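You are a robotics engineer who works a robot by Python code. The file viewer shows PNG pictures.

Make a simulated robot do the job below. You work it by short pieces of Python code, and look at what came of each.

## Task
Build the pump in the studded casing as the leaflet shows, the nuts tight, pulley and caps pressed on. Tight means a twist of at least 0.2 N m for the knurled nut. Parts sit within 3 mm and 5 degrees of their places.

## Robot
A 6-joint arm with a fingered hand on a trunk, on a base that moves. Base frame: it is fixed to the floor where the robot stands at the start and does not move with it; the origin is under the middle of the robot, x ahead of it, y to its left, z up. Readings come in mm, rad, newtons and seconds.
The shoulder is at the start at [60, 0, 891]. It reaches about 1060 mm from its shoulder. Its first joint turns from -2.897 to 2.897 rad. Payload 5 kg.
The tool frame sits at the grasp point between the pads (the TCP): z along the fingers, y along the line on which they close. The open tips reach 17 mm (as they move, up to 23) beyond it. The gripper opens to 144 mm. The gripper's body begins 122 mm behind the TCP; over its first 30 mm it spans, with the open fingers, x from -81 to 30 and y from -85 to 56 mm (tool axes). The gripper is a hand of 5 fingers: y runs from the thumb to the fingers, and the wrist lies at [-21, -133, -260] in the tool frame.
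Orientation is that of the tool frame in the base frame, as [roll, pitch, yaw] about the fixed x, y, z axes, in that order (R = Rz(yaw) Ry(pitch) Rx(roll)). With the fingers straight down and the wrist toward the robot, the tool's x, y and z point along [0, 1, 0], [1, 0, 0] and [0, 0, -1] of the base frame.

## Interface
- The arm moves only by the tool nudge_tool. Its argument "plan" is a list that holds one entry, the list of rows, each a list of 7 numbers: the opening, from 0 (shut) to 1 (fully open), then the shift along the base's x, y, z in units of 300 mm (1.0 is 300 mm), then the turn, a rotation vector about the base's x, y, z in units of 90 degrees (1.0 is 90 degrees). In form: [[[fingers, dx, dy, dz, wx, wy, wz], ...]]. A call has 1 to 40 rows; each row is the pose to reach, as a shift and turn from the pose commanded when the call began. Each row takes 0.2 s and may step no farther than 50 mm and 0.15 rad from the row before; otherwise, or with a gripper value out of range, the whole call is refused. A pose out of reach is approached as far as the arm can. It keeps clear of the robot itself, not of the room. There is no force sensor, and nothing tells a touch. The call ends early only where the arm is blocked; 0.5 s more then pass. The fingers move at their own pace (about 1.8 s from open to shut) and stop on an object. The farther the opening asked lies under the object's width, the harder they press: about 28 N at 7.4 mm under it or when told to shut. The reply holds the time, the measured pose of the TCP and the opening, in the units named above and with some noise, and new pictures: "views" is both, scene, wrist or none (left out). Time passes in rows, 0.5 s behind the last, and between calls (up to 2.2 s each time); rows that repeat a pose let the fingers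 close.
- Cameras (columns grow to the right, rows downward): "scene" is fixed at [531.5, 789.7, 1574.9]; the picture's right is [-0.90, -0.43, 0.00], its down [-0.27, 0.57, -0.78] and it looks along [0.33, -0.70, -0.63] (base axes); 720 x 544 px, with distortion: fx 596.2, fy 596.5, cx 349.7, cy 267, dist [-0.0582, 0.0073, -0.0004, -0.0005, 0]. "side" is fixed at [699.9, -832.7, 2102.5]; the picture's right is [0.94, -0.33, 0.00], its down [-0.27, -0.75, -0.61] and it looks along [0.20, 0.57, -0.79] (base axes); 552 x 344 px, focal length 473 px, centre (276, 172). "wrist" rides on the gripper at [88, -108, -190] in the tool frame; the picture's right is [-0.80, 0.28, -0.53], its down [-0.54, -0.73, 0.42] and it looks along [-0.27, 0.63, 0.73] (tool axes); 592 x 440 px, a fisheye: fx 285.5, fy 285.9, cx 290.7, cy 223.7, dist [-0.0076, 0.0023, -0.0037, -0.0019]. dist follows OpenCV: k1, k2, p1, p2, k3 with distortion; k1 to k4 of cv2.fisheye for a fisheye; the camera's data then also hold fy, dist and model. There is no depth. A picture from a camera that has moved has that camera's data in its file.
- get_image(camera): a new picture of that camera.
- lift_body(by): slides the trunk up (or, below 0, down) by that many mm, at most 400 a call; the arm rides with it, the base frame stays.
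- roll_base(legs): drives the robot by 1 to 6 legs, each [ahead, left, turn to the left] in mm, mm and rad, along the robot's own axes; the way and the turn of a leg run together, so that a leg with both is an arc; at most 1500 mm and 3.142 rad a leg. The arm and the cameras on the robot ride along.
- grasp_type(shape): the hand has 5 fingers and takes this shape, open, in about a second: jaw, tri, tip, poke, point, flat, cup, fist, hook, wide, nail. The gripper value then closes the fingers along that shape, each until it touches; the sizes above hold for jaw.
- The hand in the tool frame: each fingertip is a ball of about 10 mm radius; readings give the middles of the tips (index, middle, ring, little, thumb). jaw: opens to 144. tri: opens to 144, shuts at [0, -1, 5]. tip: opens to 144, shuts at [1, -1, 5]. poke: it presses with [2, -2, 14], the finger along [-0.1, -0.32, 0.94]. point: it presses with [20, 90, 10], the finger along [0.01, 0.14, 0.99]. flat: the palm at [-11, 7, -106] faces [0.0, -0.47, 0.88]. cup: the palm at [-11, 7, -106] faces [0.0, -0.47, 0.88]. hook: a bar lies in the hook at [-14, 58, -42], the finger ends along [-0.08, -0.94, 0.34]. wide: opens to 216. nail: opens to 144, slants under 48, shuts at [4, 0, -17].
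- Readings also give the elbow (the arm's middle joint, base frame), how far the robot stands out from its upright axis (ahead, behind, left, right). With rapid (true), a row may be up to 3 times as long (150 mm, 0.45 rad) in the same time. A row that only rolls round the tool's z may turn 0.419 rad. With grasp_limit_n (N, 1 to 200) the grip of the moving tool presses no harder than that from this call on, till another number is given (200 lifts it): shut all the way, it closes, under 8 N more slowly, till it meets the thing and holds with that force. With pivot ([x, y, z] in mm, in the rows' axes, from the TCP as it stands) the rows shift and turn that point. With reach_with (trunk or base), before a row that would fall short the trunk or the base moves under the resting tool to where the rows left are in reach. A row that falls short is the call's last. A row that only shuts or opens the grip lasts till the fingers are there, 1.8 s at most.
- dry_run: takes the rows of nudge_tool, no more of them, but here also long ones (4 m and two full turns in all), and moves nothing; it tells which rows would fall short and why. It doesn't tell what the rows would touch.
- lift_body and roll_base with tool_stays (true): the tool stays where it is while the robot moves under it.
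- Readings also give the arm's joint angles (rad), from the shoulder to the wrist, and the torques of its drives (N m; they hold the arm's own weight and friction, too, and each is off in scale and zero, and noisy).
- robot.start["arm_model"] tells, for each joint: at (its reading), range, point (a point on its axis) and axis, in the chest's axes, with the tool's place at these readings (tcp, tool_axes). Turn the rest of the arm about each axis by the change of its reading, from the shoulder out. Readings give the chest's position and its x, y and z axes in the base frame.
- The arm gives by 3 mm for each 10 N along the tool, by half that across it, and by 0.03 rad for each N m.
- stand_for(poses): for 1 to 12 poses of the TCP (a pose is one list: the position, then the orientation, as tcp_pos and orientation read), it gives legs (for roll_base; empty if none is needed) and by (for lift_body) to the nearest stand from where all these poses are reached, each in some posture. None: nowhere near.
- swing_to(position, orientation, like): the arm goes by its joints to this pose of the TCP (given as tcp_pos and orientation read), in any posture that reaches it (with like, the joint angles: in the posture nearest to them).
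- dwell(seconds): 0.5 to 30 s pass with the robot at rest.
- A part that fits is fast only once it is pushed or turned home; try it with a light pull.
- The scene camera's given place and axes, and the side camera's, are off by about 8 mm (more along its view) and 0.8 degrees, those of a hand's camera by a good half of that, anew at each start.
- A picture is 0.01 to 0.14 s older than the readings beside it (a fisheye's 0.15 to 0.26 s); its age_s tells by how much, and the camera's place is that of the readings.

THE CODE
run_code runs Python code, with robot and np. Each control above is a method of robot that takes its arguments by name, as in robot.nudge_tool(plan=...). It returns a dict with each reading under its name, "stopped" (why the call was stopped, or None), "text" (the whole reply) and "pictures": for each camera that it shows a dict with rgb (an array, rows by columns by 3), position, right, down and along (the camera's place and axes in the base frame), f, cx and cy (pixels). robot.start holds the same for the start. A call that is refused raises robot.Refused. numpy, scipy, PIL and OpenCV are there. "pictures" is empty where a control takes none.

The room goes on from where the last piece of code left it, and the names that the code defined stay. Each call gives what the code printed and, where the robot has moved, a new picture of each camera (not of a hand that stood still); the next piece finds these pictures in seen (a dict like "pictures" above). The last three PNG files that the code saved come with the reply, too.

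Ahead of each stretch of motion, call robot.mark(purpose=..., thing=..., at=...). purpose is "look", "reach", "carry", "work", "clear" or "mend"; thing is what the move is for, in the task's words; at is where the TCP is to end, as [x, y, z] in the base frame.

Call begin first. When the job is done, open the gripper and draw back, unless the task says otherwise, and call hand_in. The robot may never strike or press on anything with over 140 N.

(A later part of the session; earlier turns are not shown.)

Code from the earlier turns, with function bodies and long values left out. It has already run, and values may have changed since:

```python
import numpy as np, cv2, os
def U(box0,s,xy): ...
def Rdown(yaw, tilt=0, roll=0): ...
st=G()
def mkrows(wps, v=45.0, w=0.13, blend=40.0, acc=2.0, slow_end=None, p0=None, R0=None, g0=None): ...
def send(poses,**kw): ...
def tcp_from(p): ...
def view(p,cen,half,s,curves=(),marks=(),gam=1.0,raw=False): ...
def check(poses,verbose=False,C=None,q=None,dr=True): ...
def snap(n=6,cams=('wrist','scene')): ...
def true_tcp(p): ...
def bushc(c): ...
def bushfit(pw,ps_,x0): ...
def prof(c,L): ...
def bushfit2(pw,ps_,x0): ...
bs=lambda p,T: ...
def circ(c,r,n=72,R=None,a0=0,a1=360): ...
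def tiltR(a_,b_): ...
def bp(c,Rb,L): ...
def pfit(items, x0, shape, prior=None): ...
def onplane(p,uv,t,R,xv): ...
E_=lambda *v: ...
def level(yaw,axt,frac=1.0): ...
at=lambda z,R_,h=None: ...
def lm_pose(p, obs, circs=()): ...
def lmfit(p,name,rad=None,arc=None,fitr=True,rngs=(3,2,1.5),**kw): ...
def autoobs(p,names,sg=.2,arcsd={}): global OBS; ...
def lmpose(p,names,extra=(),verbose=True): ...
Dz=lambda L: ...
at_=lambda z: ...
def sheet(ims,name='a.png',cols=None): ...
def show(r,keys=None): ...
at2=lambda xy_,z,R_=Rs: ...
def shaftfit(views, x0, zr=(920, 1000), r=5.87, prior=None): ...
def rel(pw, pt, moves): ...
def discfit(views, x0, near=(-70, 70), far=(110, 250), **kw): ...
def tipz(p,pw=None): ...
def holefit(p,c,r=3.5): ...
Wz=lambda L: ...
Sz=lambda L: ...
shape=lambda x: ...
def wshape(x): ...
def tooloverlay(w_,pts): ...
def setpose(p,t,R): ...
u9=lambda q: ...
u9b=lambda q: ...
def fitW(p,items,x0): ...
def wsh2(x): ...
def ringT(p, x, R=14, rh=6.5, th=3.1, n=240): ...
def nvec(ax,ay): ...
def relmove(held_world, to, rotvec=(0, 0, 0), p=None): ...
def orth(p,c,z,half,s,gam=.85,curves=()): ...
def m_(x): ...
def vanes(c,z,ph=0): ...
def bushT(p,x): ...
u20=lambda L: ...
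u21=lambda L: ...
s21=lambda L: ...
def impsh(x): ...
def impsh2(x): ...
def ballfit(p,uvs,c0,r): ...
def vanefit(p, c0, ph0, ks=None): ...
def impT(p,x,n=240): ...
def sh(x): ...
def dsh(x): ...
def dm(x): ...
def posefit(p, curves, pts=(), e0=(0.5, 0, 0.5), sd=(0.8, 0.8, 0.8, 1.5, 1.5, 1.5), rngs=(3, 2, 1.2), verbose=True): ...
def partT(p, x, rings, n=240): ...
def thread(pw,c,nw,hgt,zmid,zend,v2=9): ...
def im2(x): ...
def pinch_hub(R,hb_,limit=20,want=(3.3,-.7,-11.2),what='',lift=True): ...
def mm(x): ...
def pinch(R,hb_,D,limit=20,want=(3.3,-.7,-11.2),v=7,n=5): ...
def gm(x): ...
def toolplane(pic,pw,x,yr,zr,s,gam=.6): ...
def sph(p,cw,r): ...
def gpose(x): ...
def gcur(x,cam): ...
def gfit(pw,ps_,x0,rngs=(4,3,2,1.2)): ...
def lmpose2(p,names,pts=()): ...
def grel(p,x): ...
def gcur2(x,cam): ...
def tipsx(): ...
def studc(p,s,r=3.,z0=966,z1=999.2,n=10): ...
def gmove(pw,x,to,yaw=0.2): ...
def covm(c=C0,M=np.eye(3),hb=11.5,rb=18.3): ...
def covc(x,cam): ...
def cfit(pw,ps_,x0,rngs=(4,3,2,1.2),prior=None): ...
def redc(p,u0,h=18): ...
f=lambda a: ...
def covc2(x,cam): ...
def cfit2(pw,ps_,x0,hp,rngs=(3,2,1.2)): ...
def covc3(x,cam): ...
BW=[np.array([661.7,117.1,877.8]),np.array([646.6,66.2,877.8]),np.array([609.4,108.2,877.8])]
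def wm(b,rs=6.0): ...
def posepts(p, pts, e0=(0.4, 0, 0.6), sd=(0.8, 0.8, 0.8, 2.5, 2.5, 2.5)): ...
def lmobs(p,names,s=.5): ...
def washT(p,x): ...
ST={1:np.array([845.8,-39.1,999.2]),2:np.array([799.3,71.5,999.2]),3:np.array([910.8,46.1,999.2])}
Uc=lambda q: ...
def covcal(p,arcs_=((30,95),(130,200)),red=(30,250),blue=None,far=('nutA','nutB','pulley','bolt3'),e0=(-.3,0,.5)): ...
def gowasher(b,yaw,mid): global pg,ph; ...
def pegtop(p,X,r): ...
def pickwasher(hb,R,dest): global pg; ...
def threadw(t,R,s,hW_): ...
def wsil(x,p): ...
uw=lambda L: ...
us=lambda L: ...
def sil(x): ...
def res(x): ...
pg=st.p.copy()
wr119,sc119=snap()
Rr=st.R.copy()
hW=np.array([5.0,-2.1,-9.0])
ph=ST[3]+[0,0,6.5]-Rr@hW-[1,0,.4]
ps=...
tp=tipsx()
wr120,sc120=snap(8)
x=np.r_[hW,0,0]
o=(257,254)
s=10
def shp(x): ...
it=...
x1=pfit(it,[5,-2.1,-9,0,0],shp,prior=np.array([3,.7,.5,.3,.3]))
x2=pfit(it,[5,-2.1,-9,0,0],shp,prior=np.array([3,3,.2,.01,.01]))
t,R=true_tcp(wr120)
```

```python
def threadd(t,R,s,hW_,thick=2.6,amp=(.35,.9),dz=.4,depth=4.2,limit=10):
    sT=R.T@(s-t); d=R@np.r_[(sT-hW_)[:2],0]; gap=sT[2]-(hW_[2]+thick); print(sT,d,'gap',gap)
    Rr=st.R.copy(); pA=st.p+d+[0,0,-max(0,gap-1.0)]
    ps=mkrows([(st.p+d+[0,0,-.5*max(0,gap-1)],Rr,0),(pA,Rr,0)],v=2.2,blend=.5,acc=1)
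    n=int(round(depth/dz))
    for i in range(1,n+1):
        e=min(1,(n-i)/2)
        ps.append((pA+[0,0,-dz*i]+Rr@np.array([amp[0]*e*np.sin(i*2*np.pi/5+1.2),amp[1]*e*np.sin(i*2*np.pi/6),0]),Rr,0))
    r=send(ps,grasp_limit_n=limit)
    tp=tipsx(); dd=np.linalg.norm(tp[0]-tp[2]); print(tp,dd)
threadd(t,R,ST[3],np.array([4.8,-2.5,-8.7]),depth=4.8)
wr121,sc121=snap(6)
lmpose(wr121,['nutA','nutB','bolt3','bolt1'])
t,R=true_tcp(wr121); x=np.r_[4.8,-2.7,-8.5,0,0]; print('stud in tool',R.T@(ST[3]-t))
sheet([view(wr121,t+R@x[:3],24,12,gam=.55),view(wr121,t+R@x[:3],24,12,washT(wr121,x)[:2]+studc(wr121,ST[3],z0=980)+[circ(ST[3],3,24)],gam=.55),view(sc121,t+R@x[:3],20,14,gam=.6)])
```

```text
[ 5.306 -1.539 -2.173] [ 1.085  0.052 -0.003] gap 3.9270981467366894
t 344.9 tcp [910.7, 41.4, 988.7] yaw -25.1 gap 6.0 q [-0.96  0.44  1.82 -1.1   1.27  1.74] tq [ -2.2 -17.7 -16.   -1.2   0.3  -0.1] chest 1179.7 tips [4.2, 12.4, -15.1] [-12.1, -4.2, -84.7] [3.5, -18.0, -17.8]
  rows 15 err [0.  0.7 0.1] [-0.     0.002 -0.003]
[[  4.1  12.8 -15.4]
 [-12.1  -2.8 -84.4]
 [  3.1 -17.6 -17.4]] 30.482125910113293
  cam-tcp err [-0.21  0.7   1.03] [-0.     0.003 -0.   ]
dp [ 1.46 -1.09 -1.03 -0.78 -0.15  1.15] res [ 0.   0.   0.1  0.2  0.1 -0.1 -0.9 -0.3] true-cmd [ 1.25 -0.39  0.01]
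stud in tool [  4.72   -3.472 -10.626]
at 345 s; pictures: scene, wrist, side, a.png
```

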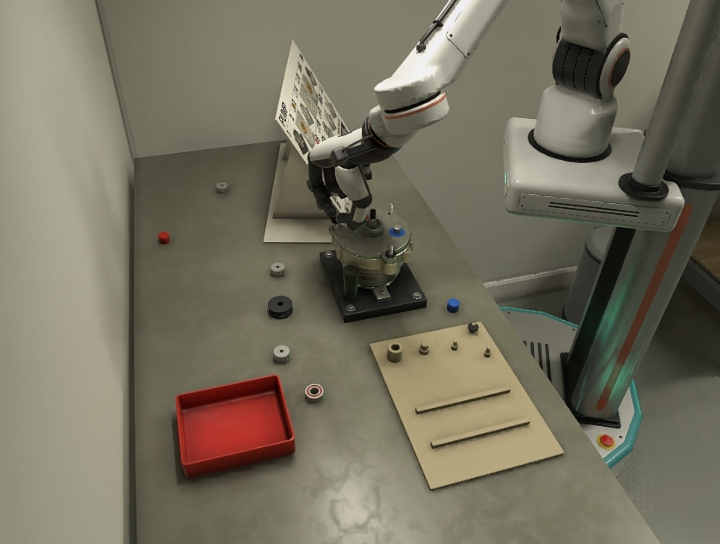

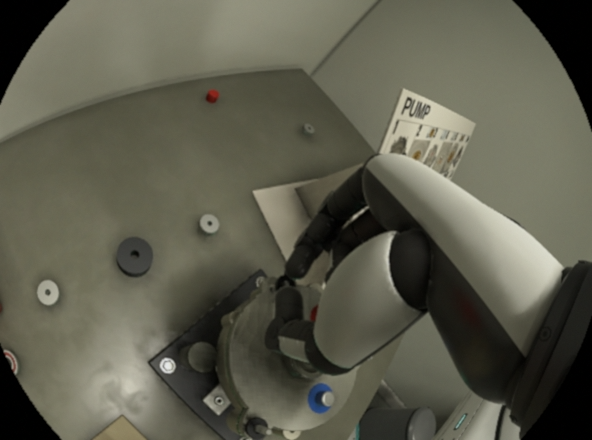

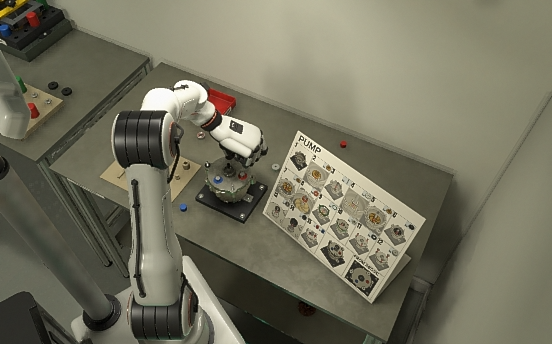

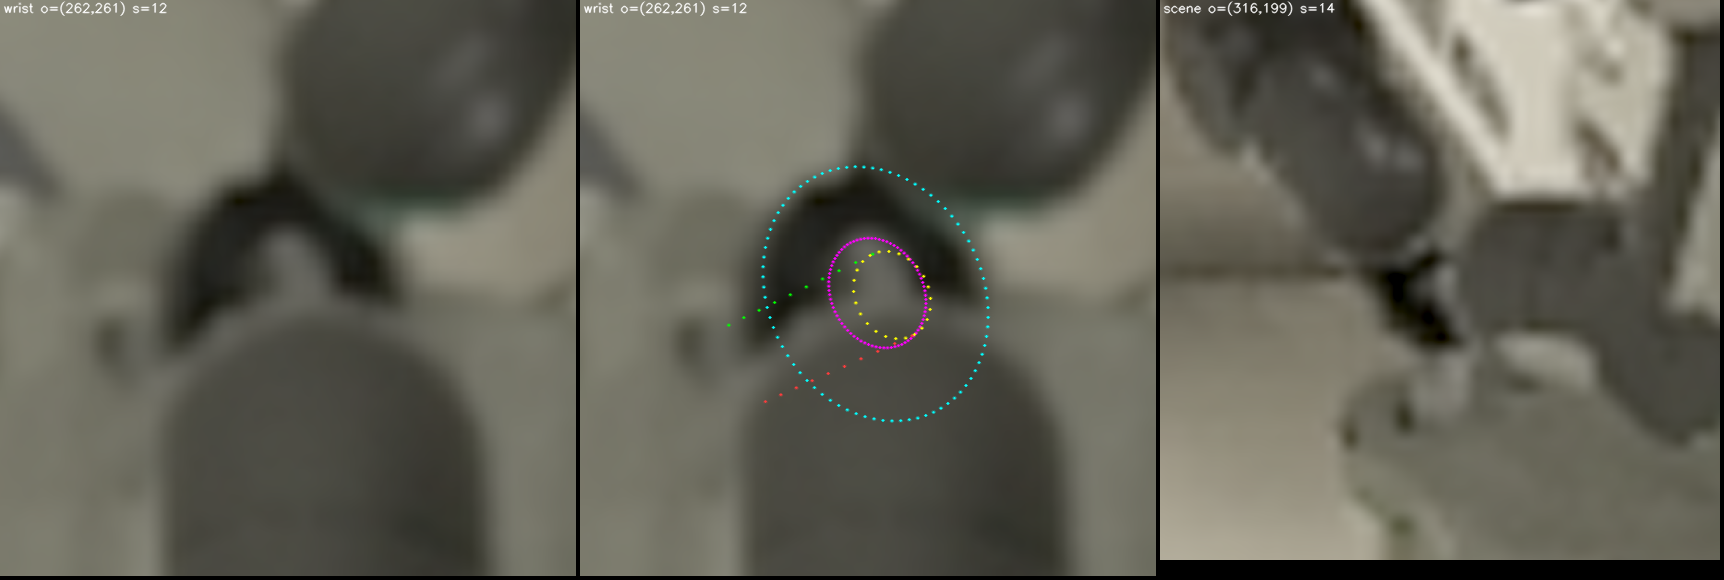

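```python
Rr=st.R.copy(); pl=st.p+[-.3,.1,0]; pl[2]=976.5
r=send(mkrows([(pl,Rr,0)],v=4,acc=1.2))
tp=tipsx(); dd=np.linalg.norm(tp[0]-tp[2]); print(tp,dd)
robot.mark(purpose="clear",thing="black washer",at=list(pl+[0,0,48]))
r=send([(pl,Rr,22)]*2)
r=gowasher(BW[1],-10,[(np.array([865,85,1045.]),Rdown(-21),24),(np.array([725,85,1025.]),Rdown(-14),25)])
wr122,sc122=snap(8)
print(tipsx())
t,R=true_tcp(wr122)
sheet([view(wr122,BW[1],36,8,gam=.6),view(wr122,BW[1],36,8,wm(BW[1]),gam=.6),view(sc122,ST[3]-[0,0,15],24,12,gam=.6)])
```

```text
t 346.2 tcp [910.7, 41.5, 976.3] yaw -25.4 gap 6.0 q [-0.96  0.47  1.82 -1.1   1.25  1.77] tq [ -2.4 -18.  -16.6  -1.2   0.    0. ] chest 1179.7 tips [4.8, 13.5, -16.0] [-12.1, -4.2, -84.7] [3.5, -18.0, -17.8]
  rows 5 err [ 0.3  0.7 -0.2] [-0.001  0.001 -0.007]
[[  5.4  13.6 -15.5]
 [-12.   -2.5 -84.5]
 [  3.1 -17.3 -17.5]] 31.049959742324948
t 347.9 tcp [911.2, 41.1, 976.5] yaw -25.2 gap 22.5 q [-0.96  0.47  1.82 -1.1   1.25  1.77] tq [ -0.1 -17.7 -16.4  -1.6   0.2  -0. ] chest 1179.7 tips [3.9, 22.1, -15.9] [-12.8, -4.4, -68.2] [3.5, -22.6, -17.1]
  rows 2 err [0.8 0.3 0. ] [-0.     0.002 -0.004]
n 16 min clear [209  51 292] max dq 0.08 min|q6| 1.19 q end [-1.49  0.57  0.    1.96 -1.05  1.19  2.12]
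every row is in reach
[[910.0, 41.0, 984.0], [910.0, 41.0, 1006.0], [897.0, 54.0, 1031.0], [869.0, 76.0, 1040.0], [833.0, 85.0, 1040.0], [796.0, 85.0, 1035.0], [760.0, 85.0, 1030.0], [725.0, 82.0, 1018.0], [696.0, 75.0, 996.0], [670.0, 66.0, 971.0], [654.0, 62.0, 941.0], [650.0, 62.0, 917.0], [649.0, 62.0, 902.0], [648.0, 62.0, 892.0], [648.0, 63.0, 887.0], [648.0, 63.0, 885.0]]
t 352.1 tcp [648.8, 62.6, 885.9] yaw -10.2 gap 25.5 q [-1.49  0.56  1.96 -1.05  1.19  2.12] tq [  0.2 -17.3 -13.5  -1.1   0.7   0.1] chest 1180.8 tips [3.2, 22.4, -16.3] [-13.1, -5.0, -66.9] [3.4, -23.0, -17.0]
  rows 17 err [ 1.2 -0.   0.8] [-0.    -0.002 -0.003]
  cam-tcp err [0.19 0.68 1.47] [ 0.001 -0.001 -0.001]
[[  2.4  23.3 -15.9]
 [-12.6  -4.5 -66.9]
 [  3.5 -22.6 -16.9]]
at 352 s; pictures: scene, wrist, side, a.png
```

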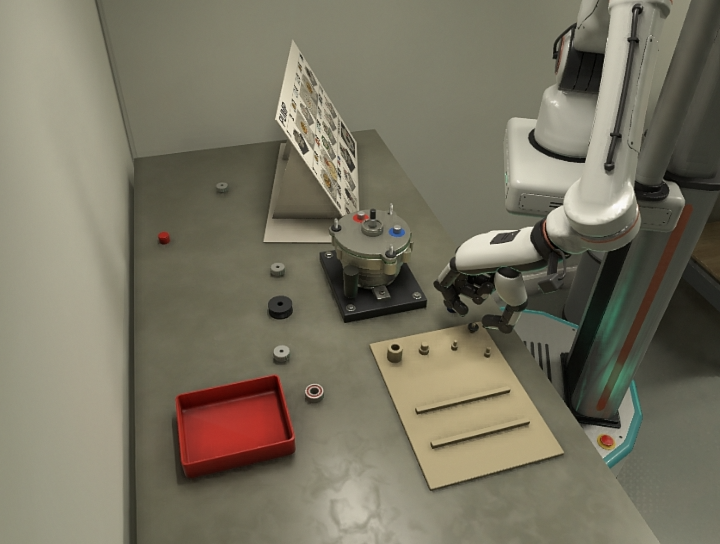

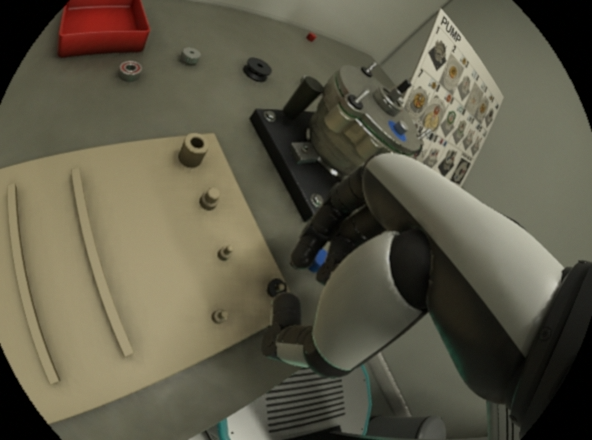

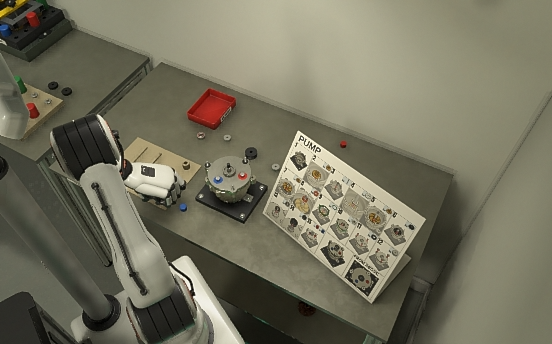

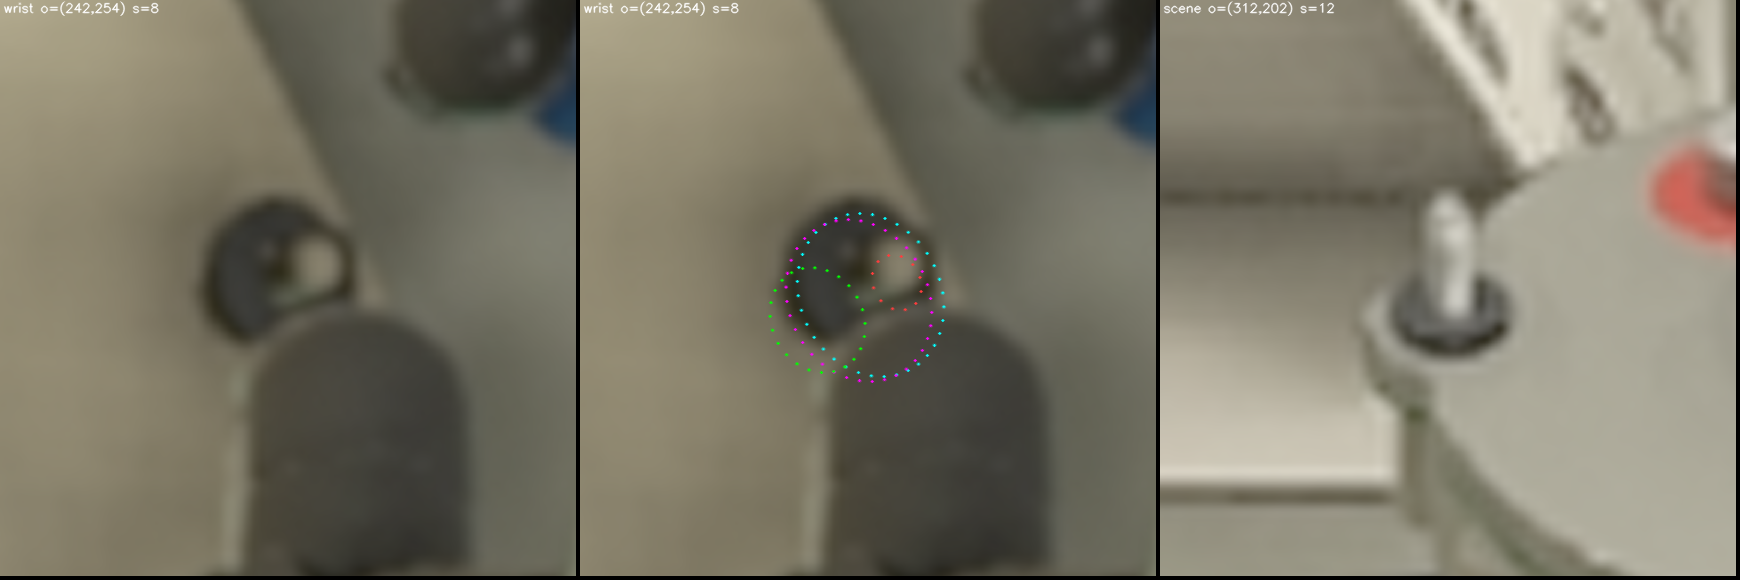

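```python
lmpose(wr122,['nutA','bear','bolt3'])
o=(242,254);s=8
it=[(wr122,0,[U(o,s,a) for a in [(275,198),(320,210),(347,245),(355,285)]]),(wr122,1,[U(o,s,a) for a in [(225,222),(203,265),(203,305),(225,337)]]),(wr122,2,[U(o,s,(316,263))])]
xb=pfit(it,BW[1],lambda b:[circ(b,8.6,90),circ(b-[0,0,2.6],8.6,90),np.array([[b[0],b[1],883.]])],prior=np.array([3,3,.3]))
t,R=true_tcp(wr122); hb=R.T@(xb-t); print(hb, R.T@(BW[1]-t))
t0,R0=tcp_from(wr122); print(R0.T@(xb-t0))
sheet([view(wr122,BW[1],30,9,wm(xb),gam=.6),view(wr122,[661.7,117.1,883],40,7,[circ([661.7,117.1,883],3,16),circ([703.7,145.05,883],5,16),circ([609.4,108.2,883],3,16)],gam=.6),view(sc122,BW[1],20,14,wm(xb)[:2],gam=.6)])
```

```text
dp [-0.08 -0.5  -0.5   1.55  3.63 -4.18] res [-0.7  0.1  0.4 -0.8 -0.   0.5] true-cmd [0.11 0.18 0.97]
pfit [648.13  66.79 877.63] res [ 0.1  0.5  0.3 -0.1 -0.2  0.1  0.9  0.6 -0.5  0.1  0.2  0.1 -0.2]
[ 3.966 -0.303  8.445] [ 3.11  -1.701  8.281]
[ 3.464 -0.307  8.938]
at 352 s; pictures: a.png
```

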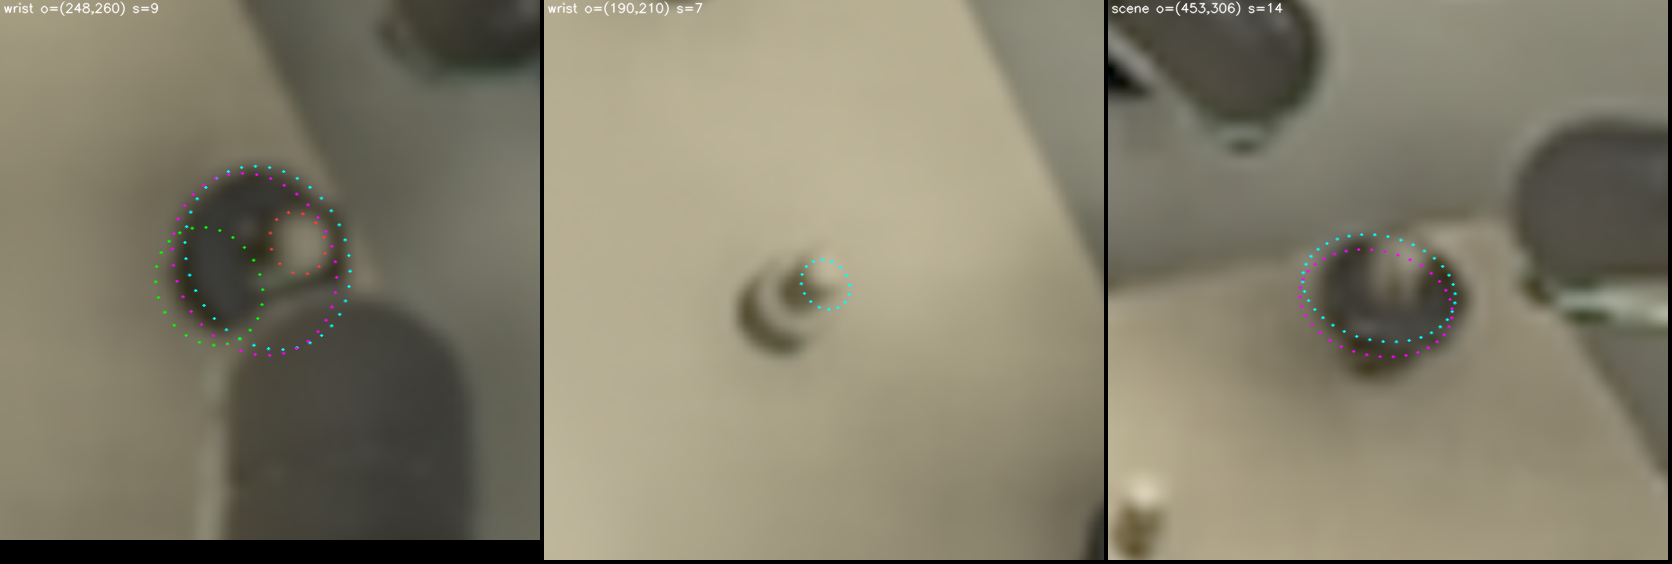

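```python
pickwasher(np.array([4.1,-.5,8.2]),R,[843.,-43.,977.])
wr123,sc123=snap(6)
t,R=true_tcp(wr123); x=np.r_[4.5,-1.5,-9,0,0]
sheet([view(wr123,t+R@x[:3],24,12,gam=.55),view(wr123,t+R@x[:3],24,12,washT(wr123,x),gam=.55),view(sc123,t+R@x[:3],20,14,gam=.6)])
```

```text
t 356.0 tcp [647.6, 63.5, 867.8] yaw -10.2 gap 9.8 q [-1.49  0.6   1.95 -1.06  1.16  2.16] tq [ -0.1 -17.  -12.1  -1.    0.7   0. ] chest 1180.8 tips [4.4, 13.3, -15.9] [-12.5, -3.8, -81.4] [2.6, -17.4, -18.1]
  rows 12 err [-0.1  0.6  0.6] [-0.    -0.002 -0.003]
[[  3.8  14.9 -15.8]
 [-11.7  -3.7 -80.8]
 [  3.3 -16.5 -17.8]] 31.467602387217237
t 357.7 tcp [647.0, 63.9, 881.9] yaw -10.2 gap 8.6 q [-1.49  0.57  1.96 -1.05  1.18  2.13] tq [ -0.9 -17.  -12.6  -1.1   0.8  -0.1] chest 1180.8 tips [3.6, 14.3, -14.6] [-11.8, -5.0, -79.3] [2.6, -17.4, -18.1]
  rows 7 err [-0.7  1.   0.7] [ 0.     0.    -0.003]
[[  3.8  14.9 -14.8]
 [-11.9  -4.7 -78.8]
 [  3.3 -16.5 -17.8]] 31.546949139338338
  cam-tcp err [-0.39  1.32  2.25] [-0.     0.    -0.001]
at 358 s; pictures: scene, wrist, side, a.png
```

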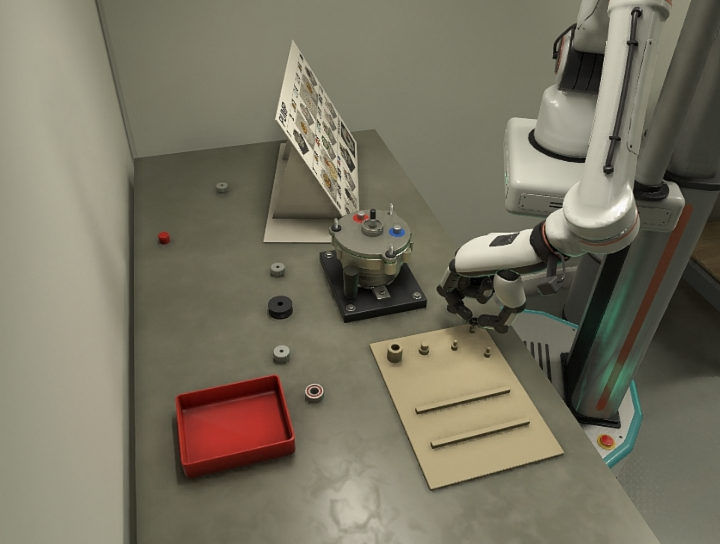

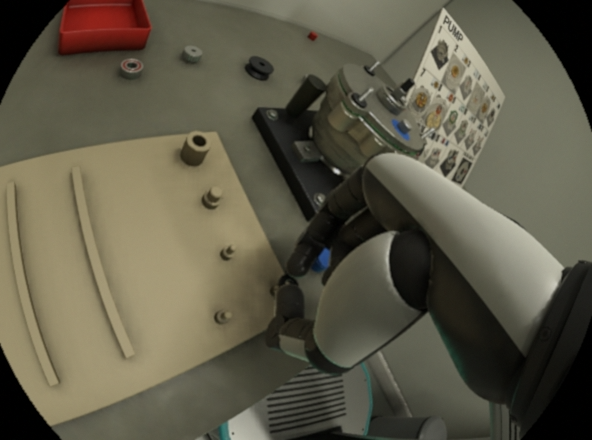

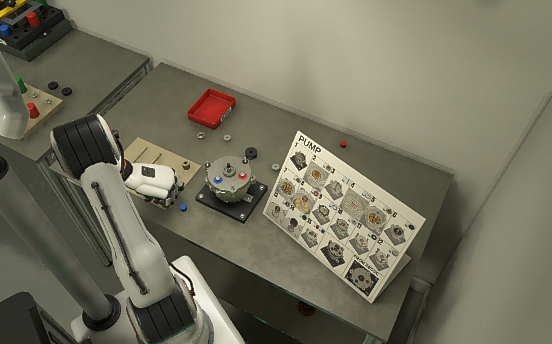

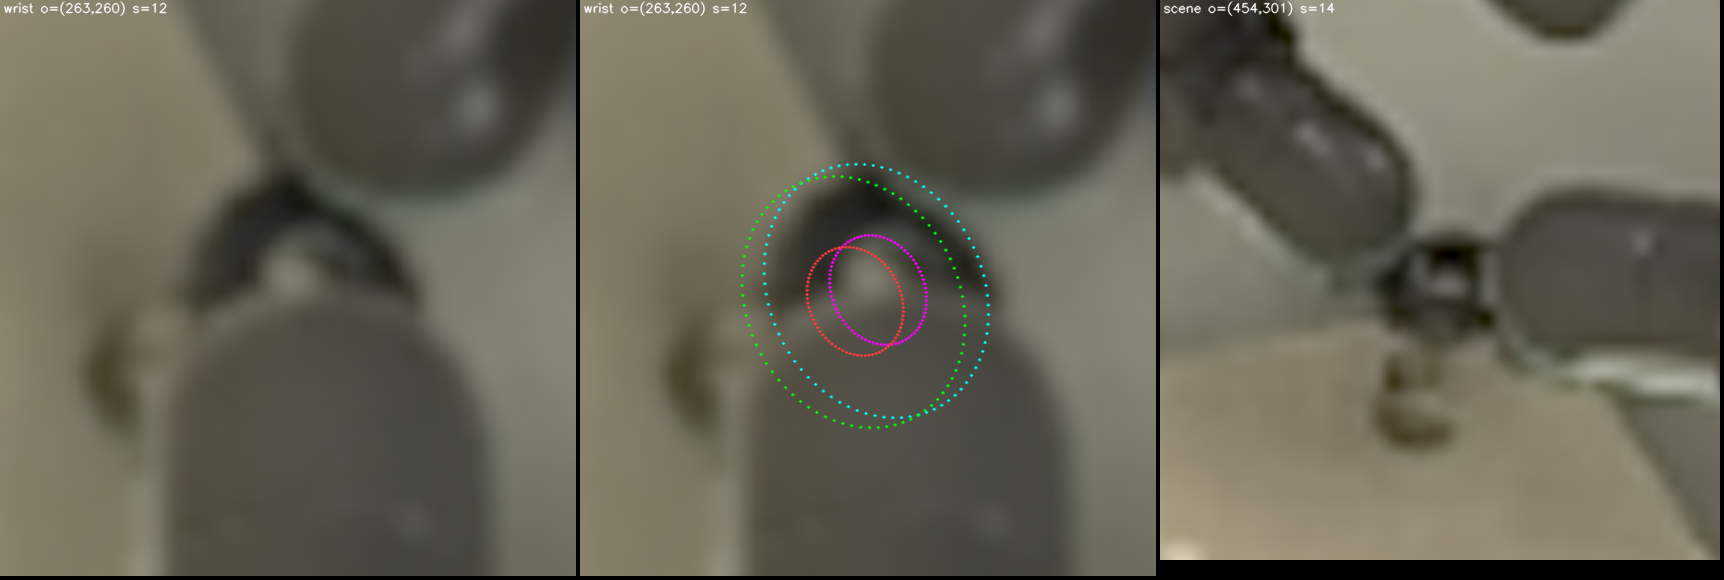

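```python
Rg=Rdown(-5); hW=np.array([3.5,-1.0,-9.2])
ph=ST[1]+[0,0,6.5]-Rg@hW-[.7,0,.5]
print(ph)
ps=mkrows([(np.array([655,58,950.]),None,0),(np.array([700,10,1024.]),Rdown(-8),0),(np.array([780,-40,1024.]),Rg,0),(ph+[0,0,18],Rg,0),(ph,Rg,0)],v=32,blend=[30,35,30,12],slow_end=(12,7),acc=2.5)
check(ps); print(np.array([p for p,_,_ in ps]).round(0).tolist())
r=send(ps+[ps[-1]],grasp_limit_n=10)
tp=tipsx(); print(tp,np.linalg.norm(tp[0]-tp[2]))
wr124,sc124=snap(8)
t,R=true_tcp(wr124); x=np.r_[hW,0,0]
sheet([view(wr124,t+R@x[:3],30,10,gam=.6),view(wr124,t+R@x[:3],30,10,washT(wr124,x)[:2]+studc(wr124,ST[1],z0=980)+[circ(ST[1],3,24)],gam=.6),view(sc124,t+R@x[:3],30,10,gam=.7)])
```

```text
[845.791 -42.674 996.   ]
n 16 min clear [260  65 403] max dq 0.09 min|q6| 0.98 q end [-1.01  0.1   0.    2.29 -1.17  0.98  1.77]
every row is in reach
[[648.0, 62.0, 887.0], [650.0, 61.0, 906.0], [654.0, 58.0, 936.0], [664.0, 48.0, 964.0], [678.0, 33.0, 988.0], [694.0, 18.0, 1010.0], [717.0, 0.0, 1023.0], [743.0, -17.0, 1024.0], [770.0, -32.0, 1024.0], [801.0, -40.0, 1021.0], [825.0, -42.0, 1017.0], [839.0, -42.0, 1014.0], [845.0, -43.0, 1008.0], [846.0, -43.0, 1002.0], [846.0, -43.0, 997.0], [846.0, -43.0, 996.0]]
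t 361.2 tcp [845.3, -42.5, 997.6] yaw -5.4 gap 7.7 q [-1.02  0.09  2.29 -1.17  0.99  1.77] tq [ -1.  -12.1 -15.4  -1.5   0.1   0. ] chest 1180.4 tips [3.6, 14.3, -14.6] [-12.0, -2.9, -82.7] [3.1, -16.6, -17.9]
  rows 17 err [-0.5  0.2  1.6] [ 0.002  0.    -0.007]
[[  4.   14.9 -15. ]
 [-11.6  -2.8 -83. ]
 [  3.4 -15.1 -18. ]] 30.15559649550975
  cam-tcp err [-0.91  1.03  1.13] [ 0.004  0.001 -0.004]
at 361 s; pictures: scene, wrist, side, a.png
```

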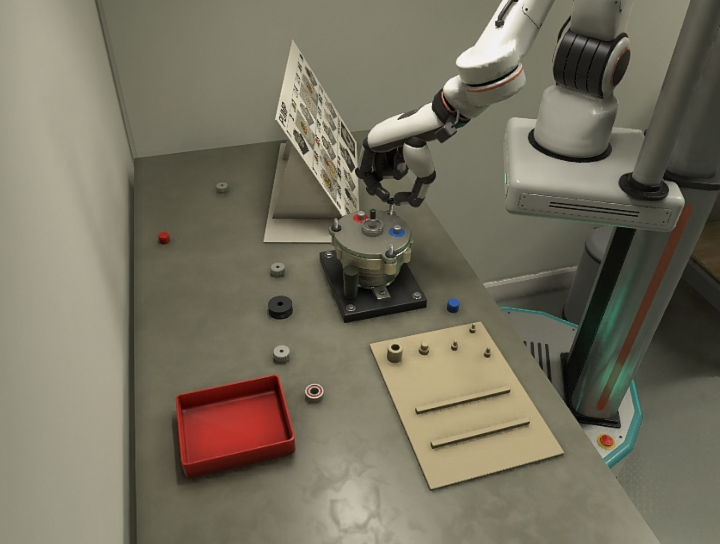

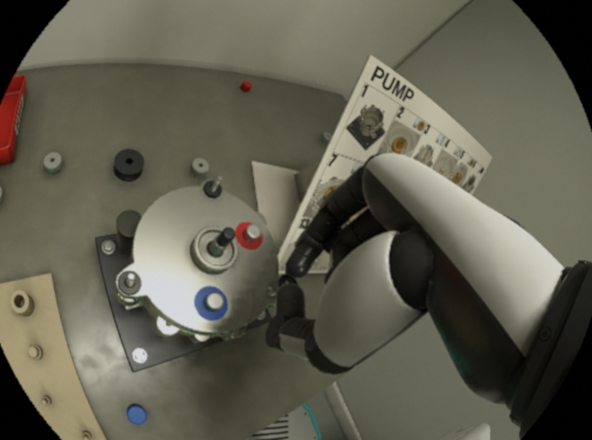

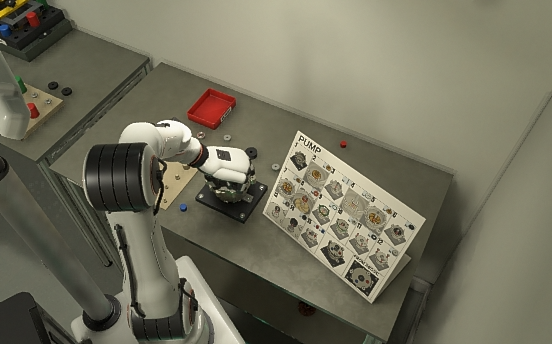

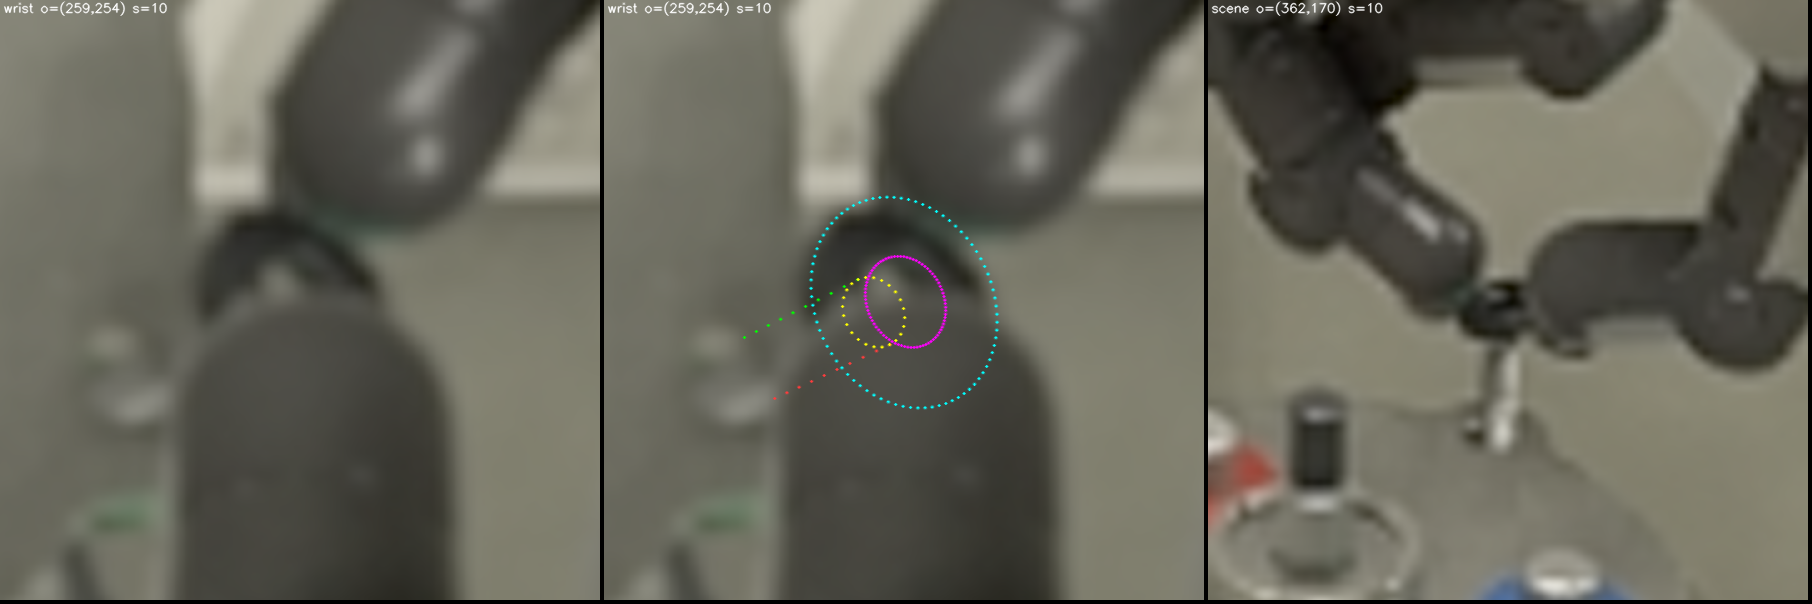

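```python
lmpose(wr124,['nutA','nutB','bolt3','pulley','blue'])
o=(259,254);s=10
def shp(x): return partT(wr124,x,[(0,8.4),(0,3.9),(2.6,8.4),(2.6,3.9)])
it=[(wr124,0,[U(o,s,a) for a in [(265,213),(360,262),(380,295)]]),
    (wr124,2,[U(o,s,a) for a in [(197,305),(200,270),(220,235)]]),
    (wr124,1,[U(o,s,a) for a in [(257,290),(262,266)]]),
    (wr124,3,[U(o,s,a) for a in [(283,263),(300,278)]])]
x1=pfit(it,[3.7,-.4,-9,0,0],shp,prior=np.array([3,.7,.5,.3,.3]))
t,R=true_tcp(wr124); print('stud in tool',R.T@(ST[1]-t))
sheet([view(wr124,t+R@x1[:3],20,14,shp(x1),gam=.5),view(wr124,t+R@x1[:3],20,14,studc(wr124,ST[1],z0=980)+[circ(ST[1],3,24)],gam=.5),view(wr124,ST[2],20,14,studc(wr124,ST[2],z0=980)+[circ(ST[2],3,24)],gam=.9),
       view(sc124,t+R@x1[:3],16,17.5,shp(x1)+studc(sc124,ST[1],z0=980)+[circ(ST[1],3,24)],gam=.6),view(sc124,t+R@x1[:3],16,17.5,gam=.6),view(wr124,ST[3],20,14,studc(wr124,ST[3],z0=980)+[circ(ST[3],3,24)],gam=.9)],cols=3)
```

```text
dp [ 2.31 -1.28 -0.29 -0.44 -0.52  2.5 ] res [-0.1 -0.1  0.1  0.2 -0.   0.  -0.1 -0.   0.3 -0.2] true-cmd [ 1.4  -0.26  0.84]
pfit [ 3.24 -1.17 -8.57 -0.05  0.04] res [-0.4 -0.7 -0.2 -0.5 -0.4 -0.2  0.1  0.7  0.6 -0.  -0.  -0.3  0.3 -0.1  0. ]
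stud in tool [ 3.698 -1.728 -2.352]
at 361 s; pictures: a.png
```

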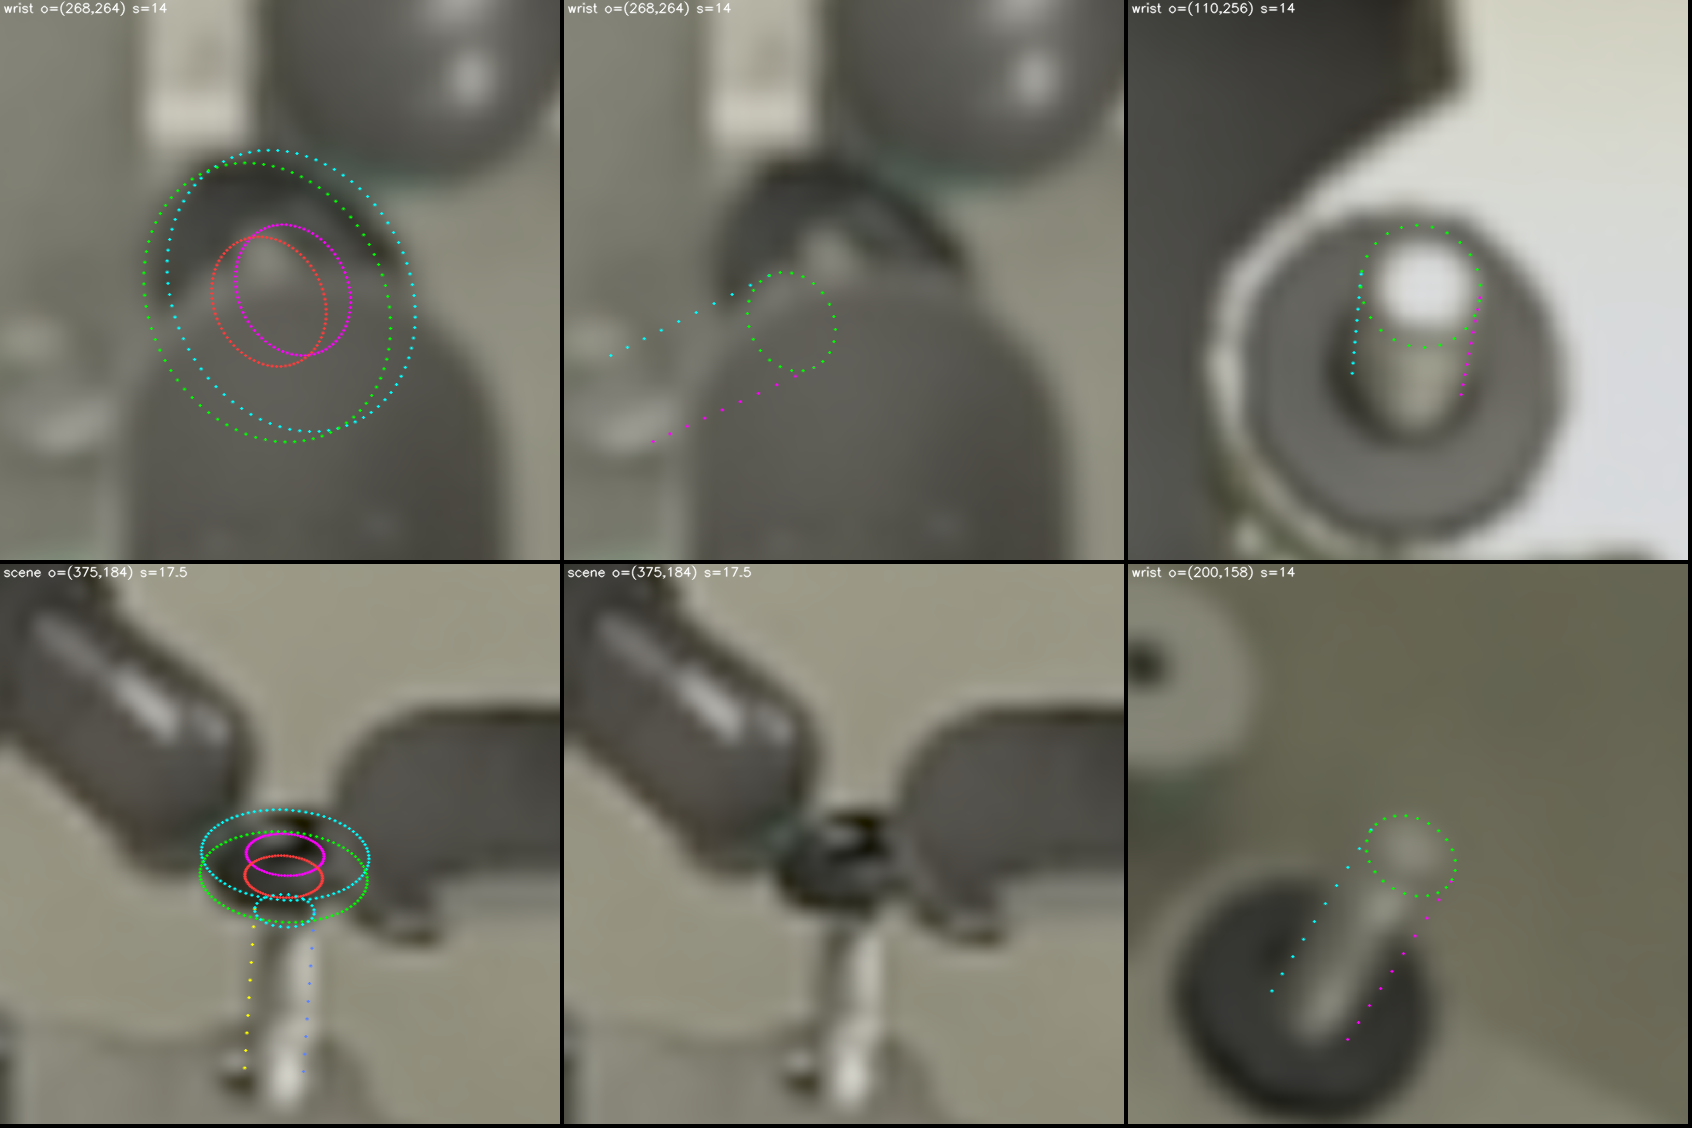

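```python
threadd(t,R,ST[1],np.array([3.35,-1.3,-8.7]),depth=4.8,amp=(.35,.8))
wr125,sc125=snap(6)
lmpose(wr125,['nutA','nutB','bolt3','pulley','blue'])
t,R=true_tcp(wr125); x=np.r_[3.3,-1.2,-8.5,0,0]; print('stud in tool',R.T@(ST[1]-t))
sheet([view(wr125,t+R@x[:3],24,12,gam=.55),view(wr125,t+R@x[:3],24,12,washT(wr125,x)[:2]+studc(wr125,ST[1],z0=980)+[circ(ST[1],3,24)],gam=.55),view(sc125,t+R@x[:3],20,14,gam=.6)])
```

```text
[ 3.698 -1.728 -2.352] [-0.396  0.385  0.001] gap 3.747539064663658
t 364.3 tcp [847.0, -42.4, 989.2] yaw -5.4 gap 7.2 q [-1.02  0.11  2.29 -1.18  0.97  1.79] tq [  0.1 -12.  -16.4  -1.4   0.2  -0. ] chest 1180.4 tips [4.9, 14.3, -15.5] [-12.0, -2.9, -82.7] [3.1, -16.6, -17.9]
  rows 15 err [ 1.6 -0.1  0.7] [ 0.002  0.    -0.007]
[[  4.5  14.3 -15.5]
 [-12.   -2.4 -83.5]
 [  2.9 -15.7 -18.5]] 30.19205193424256
  cam-tcp err [-0.07  0.4   1.52] [ 0.001  0.001 -0.002]
dp [ 1.85 -0.44 -0.19  0.6  -0.29  0.99] res [-0.1 -0.2  0.   0.3  0.   0.  -0.1 -0.   0.2 -0.2] true-cmd [ 1.79 -0.04  1.33]
stud in tool [ 3.11  -1.67  -9.411]
at 364 s; pictures: scene, wrist, side, a.png
```

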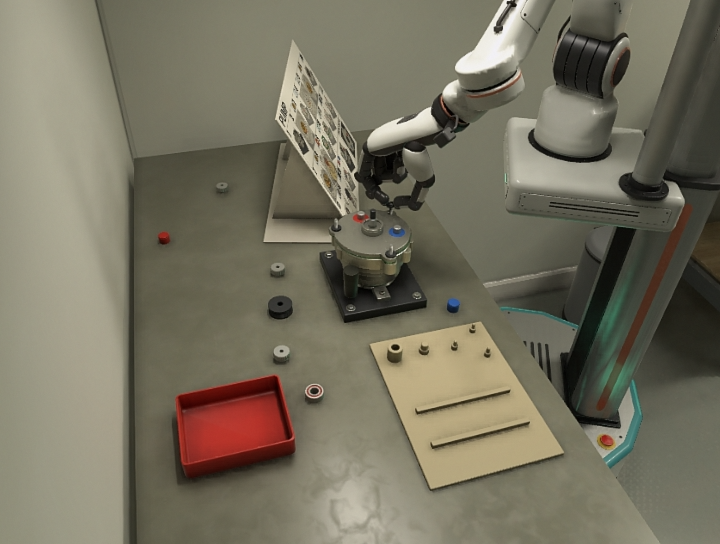

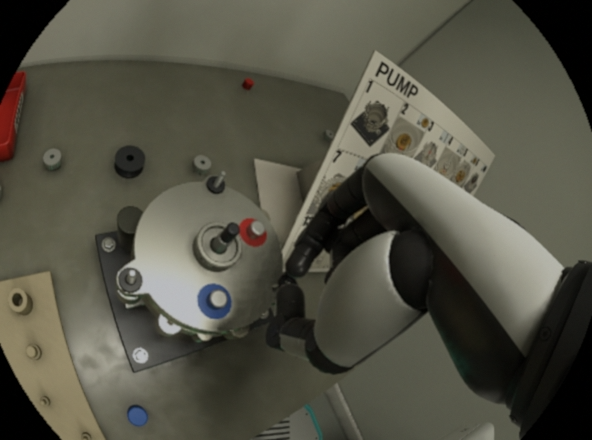

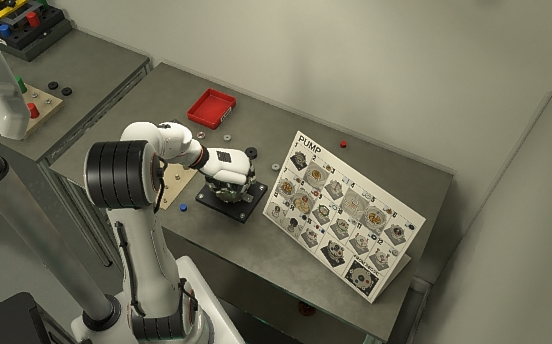

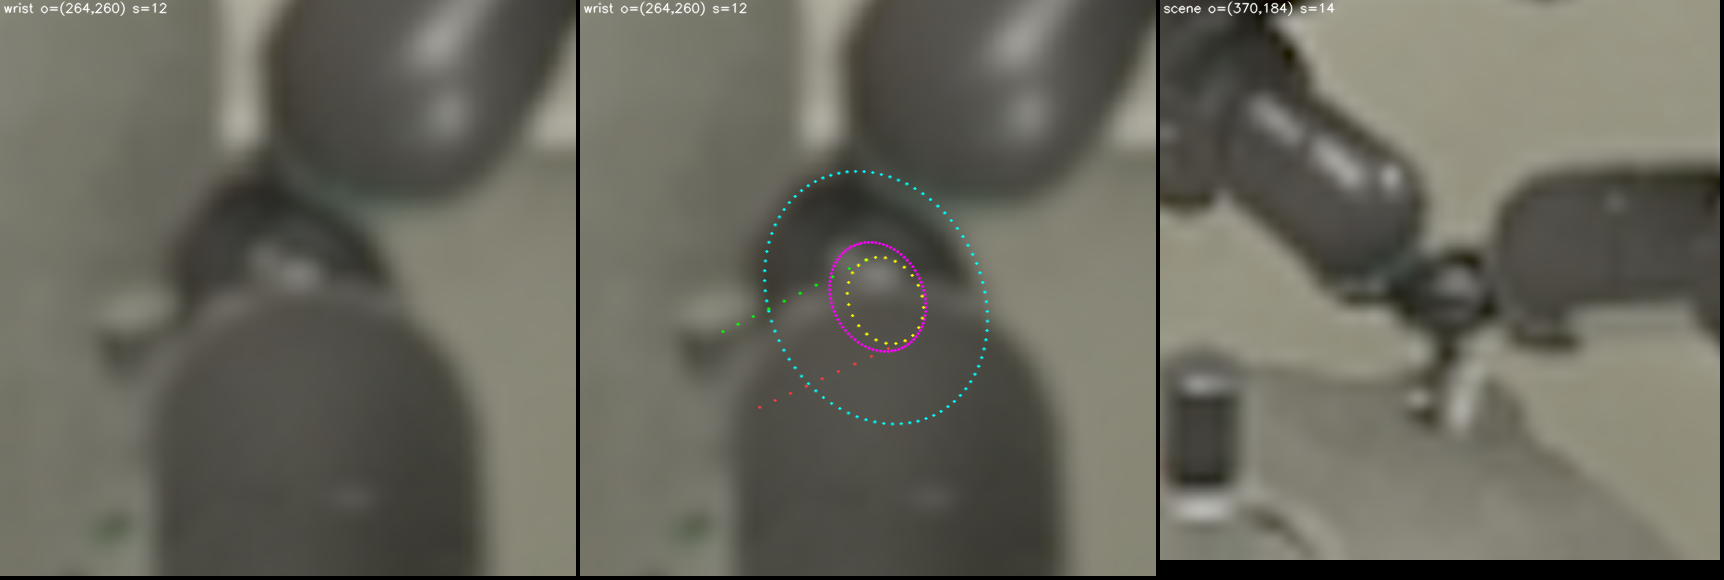

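```python
Rr=st.R.copy(); pl=st.p+[-.2,0,0]; pl[2]=976.0
r=send(mkrows([(pl,Rr,0)],v=2.6,acc=1.2))
tp=tipsx(); dd=np.linalg.norm(tp[0]-tp[2]); print(tp,dd)
wr126,sc126=snap(6)
lmpose(wr126,['nutA','nutB','bolt3','pulley','blue'])
t,R=true_tcp(wr126); x=np.r_[3.3,-1.2,-8.5,0,0]; print('stud in tool',R.T@(ST[1]-t))
sheet([view(wr126,t+R@x[:3],24,12,gam=.55),view(wr126,t+R@x[:3],24,12,washT(wr126,x)[:2]+studc(wr126,ST[1],z0=980)+[circ(ST[1],3,24)],gam=.55),view(sc126,t+R@x[:3],20,14,gam=.6)])
```

```text
t 365.7 tcp [846.4, -42.9, 976.2] yaw -5.4 gap 7.2 q [-1.02  0.14  2.3  -1.2   0.95  1.83] tq [ -0.5 -12.3 -15.6  -1.5   0.2   0. ] chest 1180.4 tips [4.9, 14.3, -15.5] [-12.0, -2.9, -82.7] [3.1, -16.6, -17.9]
  rows 6 err [ 1.2 -0.6  0.2] [ 0.002  0.    -0.007]
[[  4.6  14.5 -15. ]
 [-11.9  -2.2 -83. ]
 [  2.9 -15.5 -18. ]] 30.197516454172188
  cam-tcp err [1.64 0.02 1.87] [-0.     0.002 -0.004]
dp [ 0.67 -0.1  -0.09  1.93 -0.66  1.97] res [-0.1 -0.2  0.   0.2  0.   0.1 -0.1 -0.1  0.2 -0.2] true-cmd [ 2.31 -0.08  1.77]
stud in tool [  3.142  -2.022 -21.418]
at 366 s; pictures: scene, wrist, side, a.png
```

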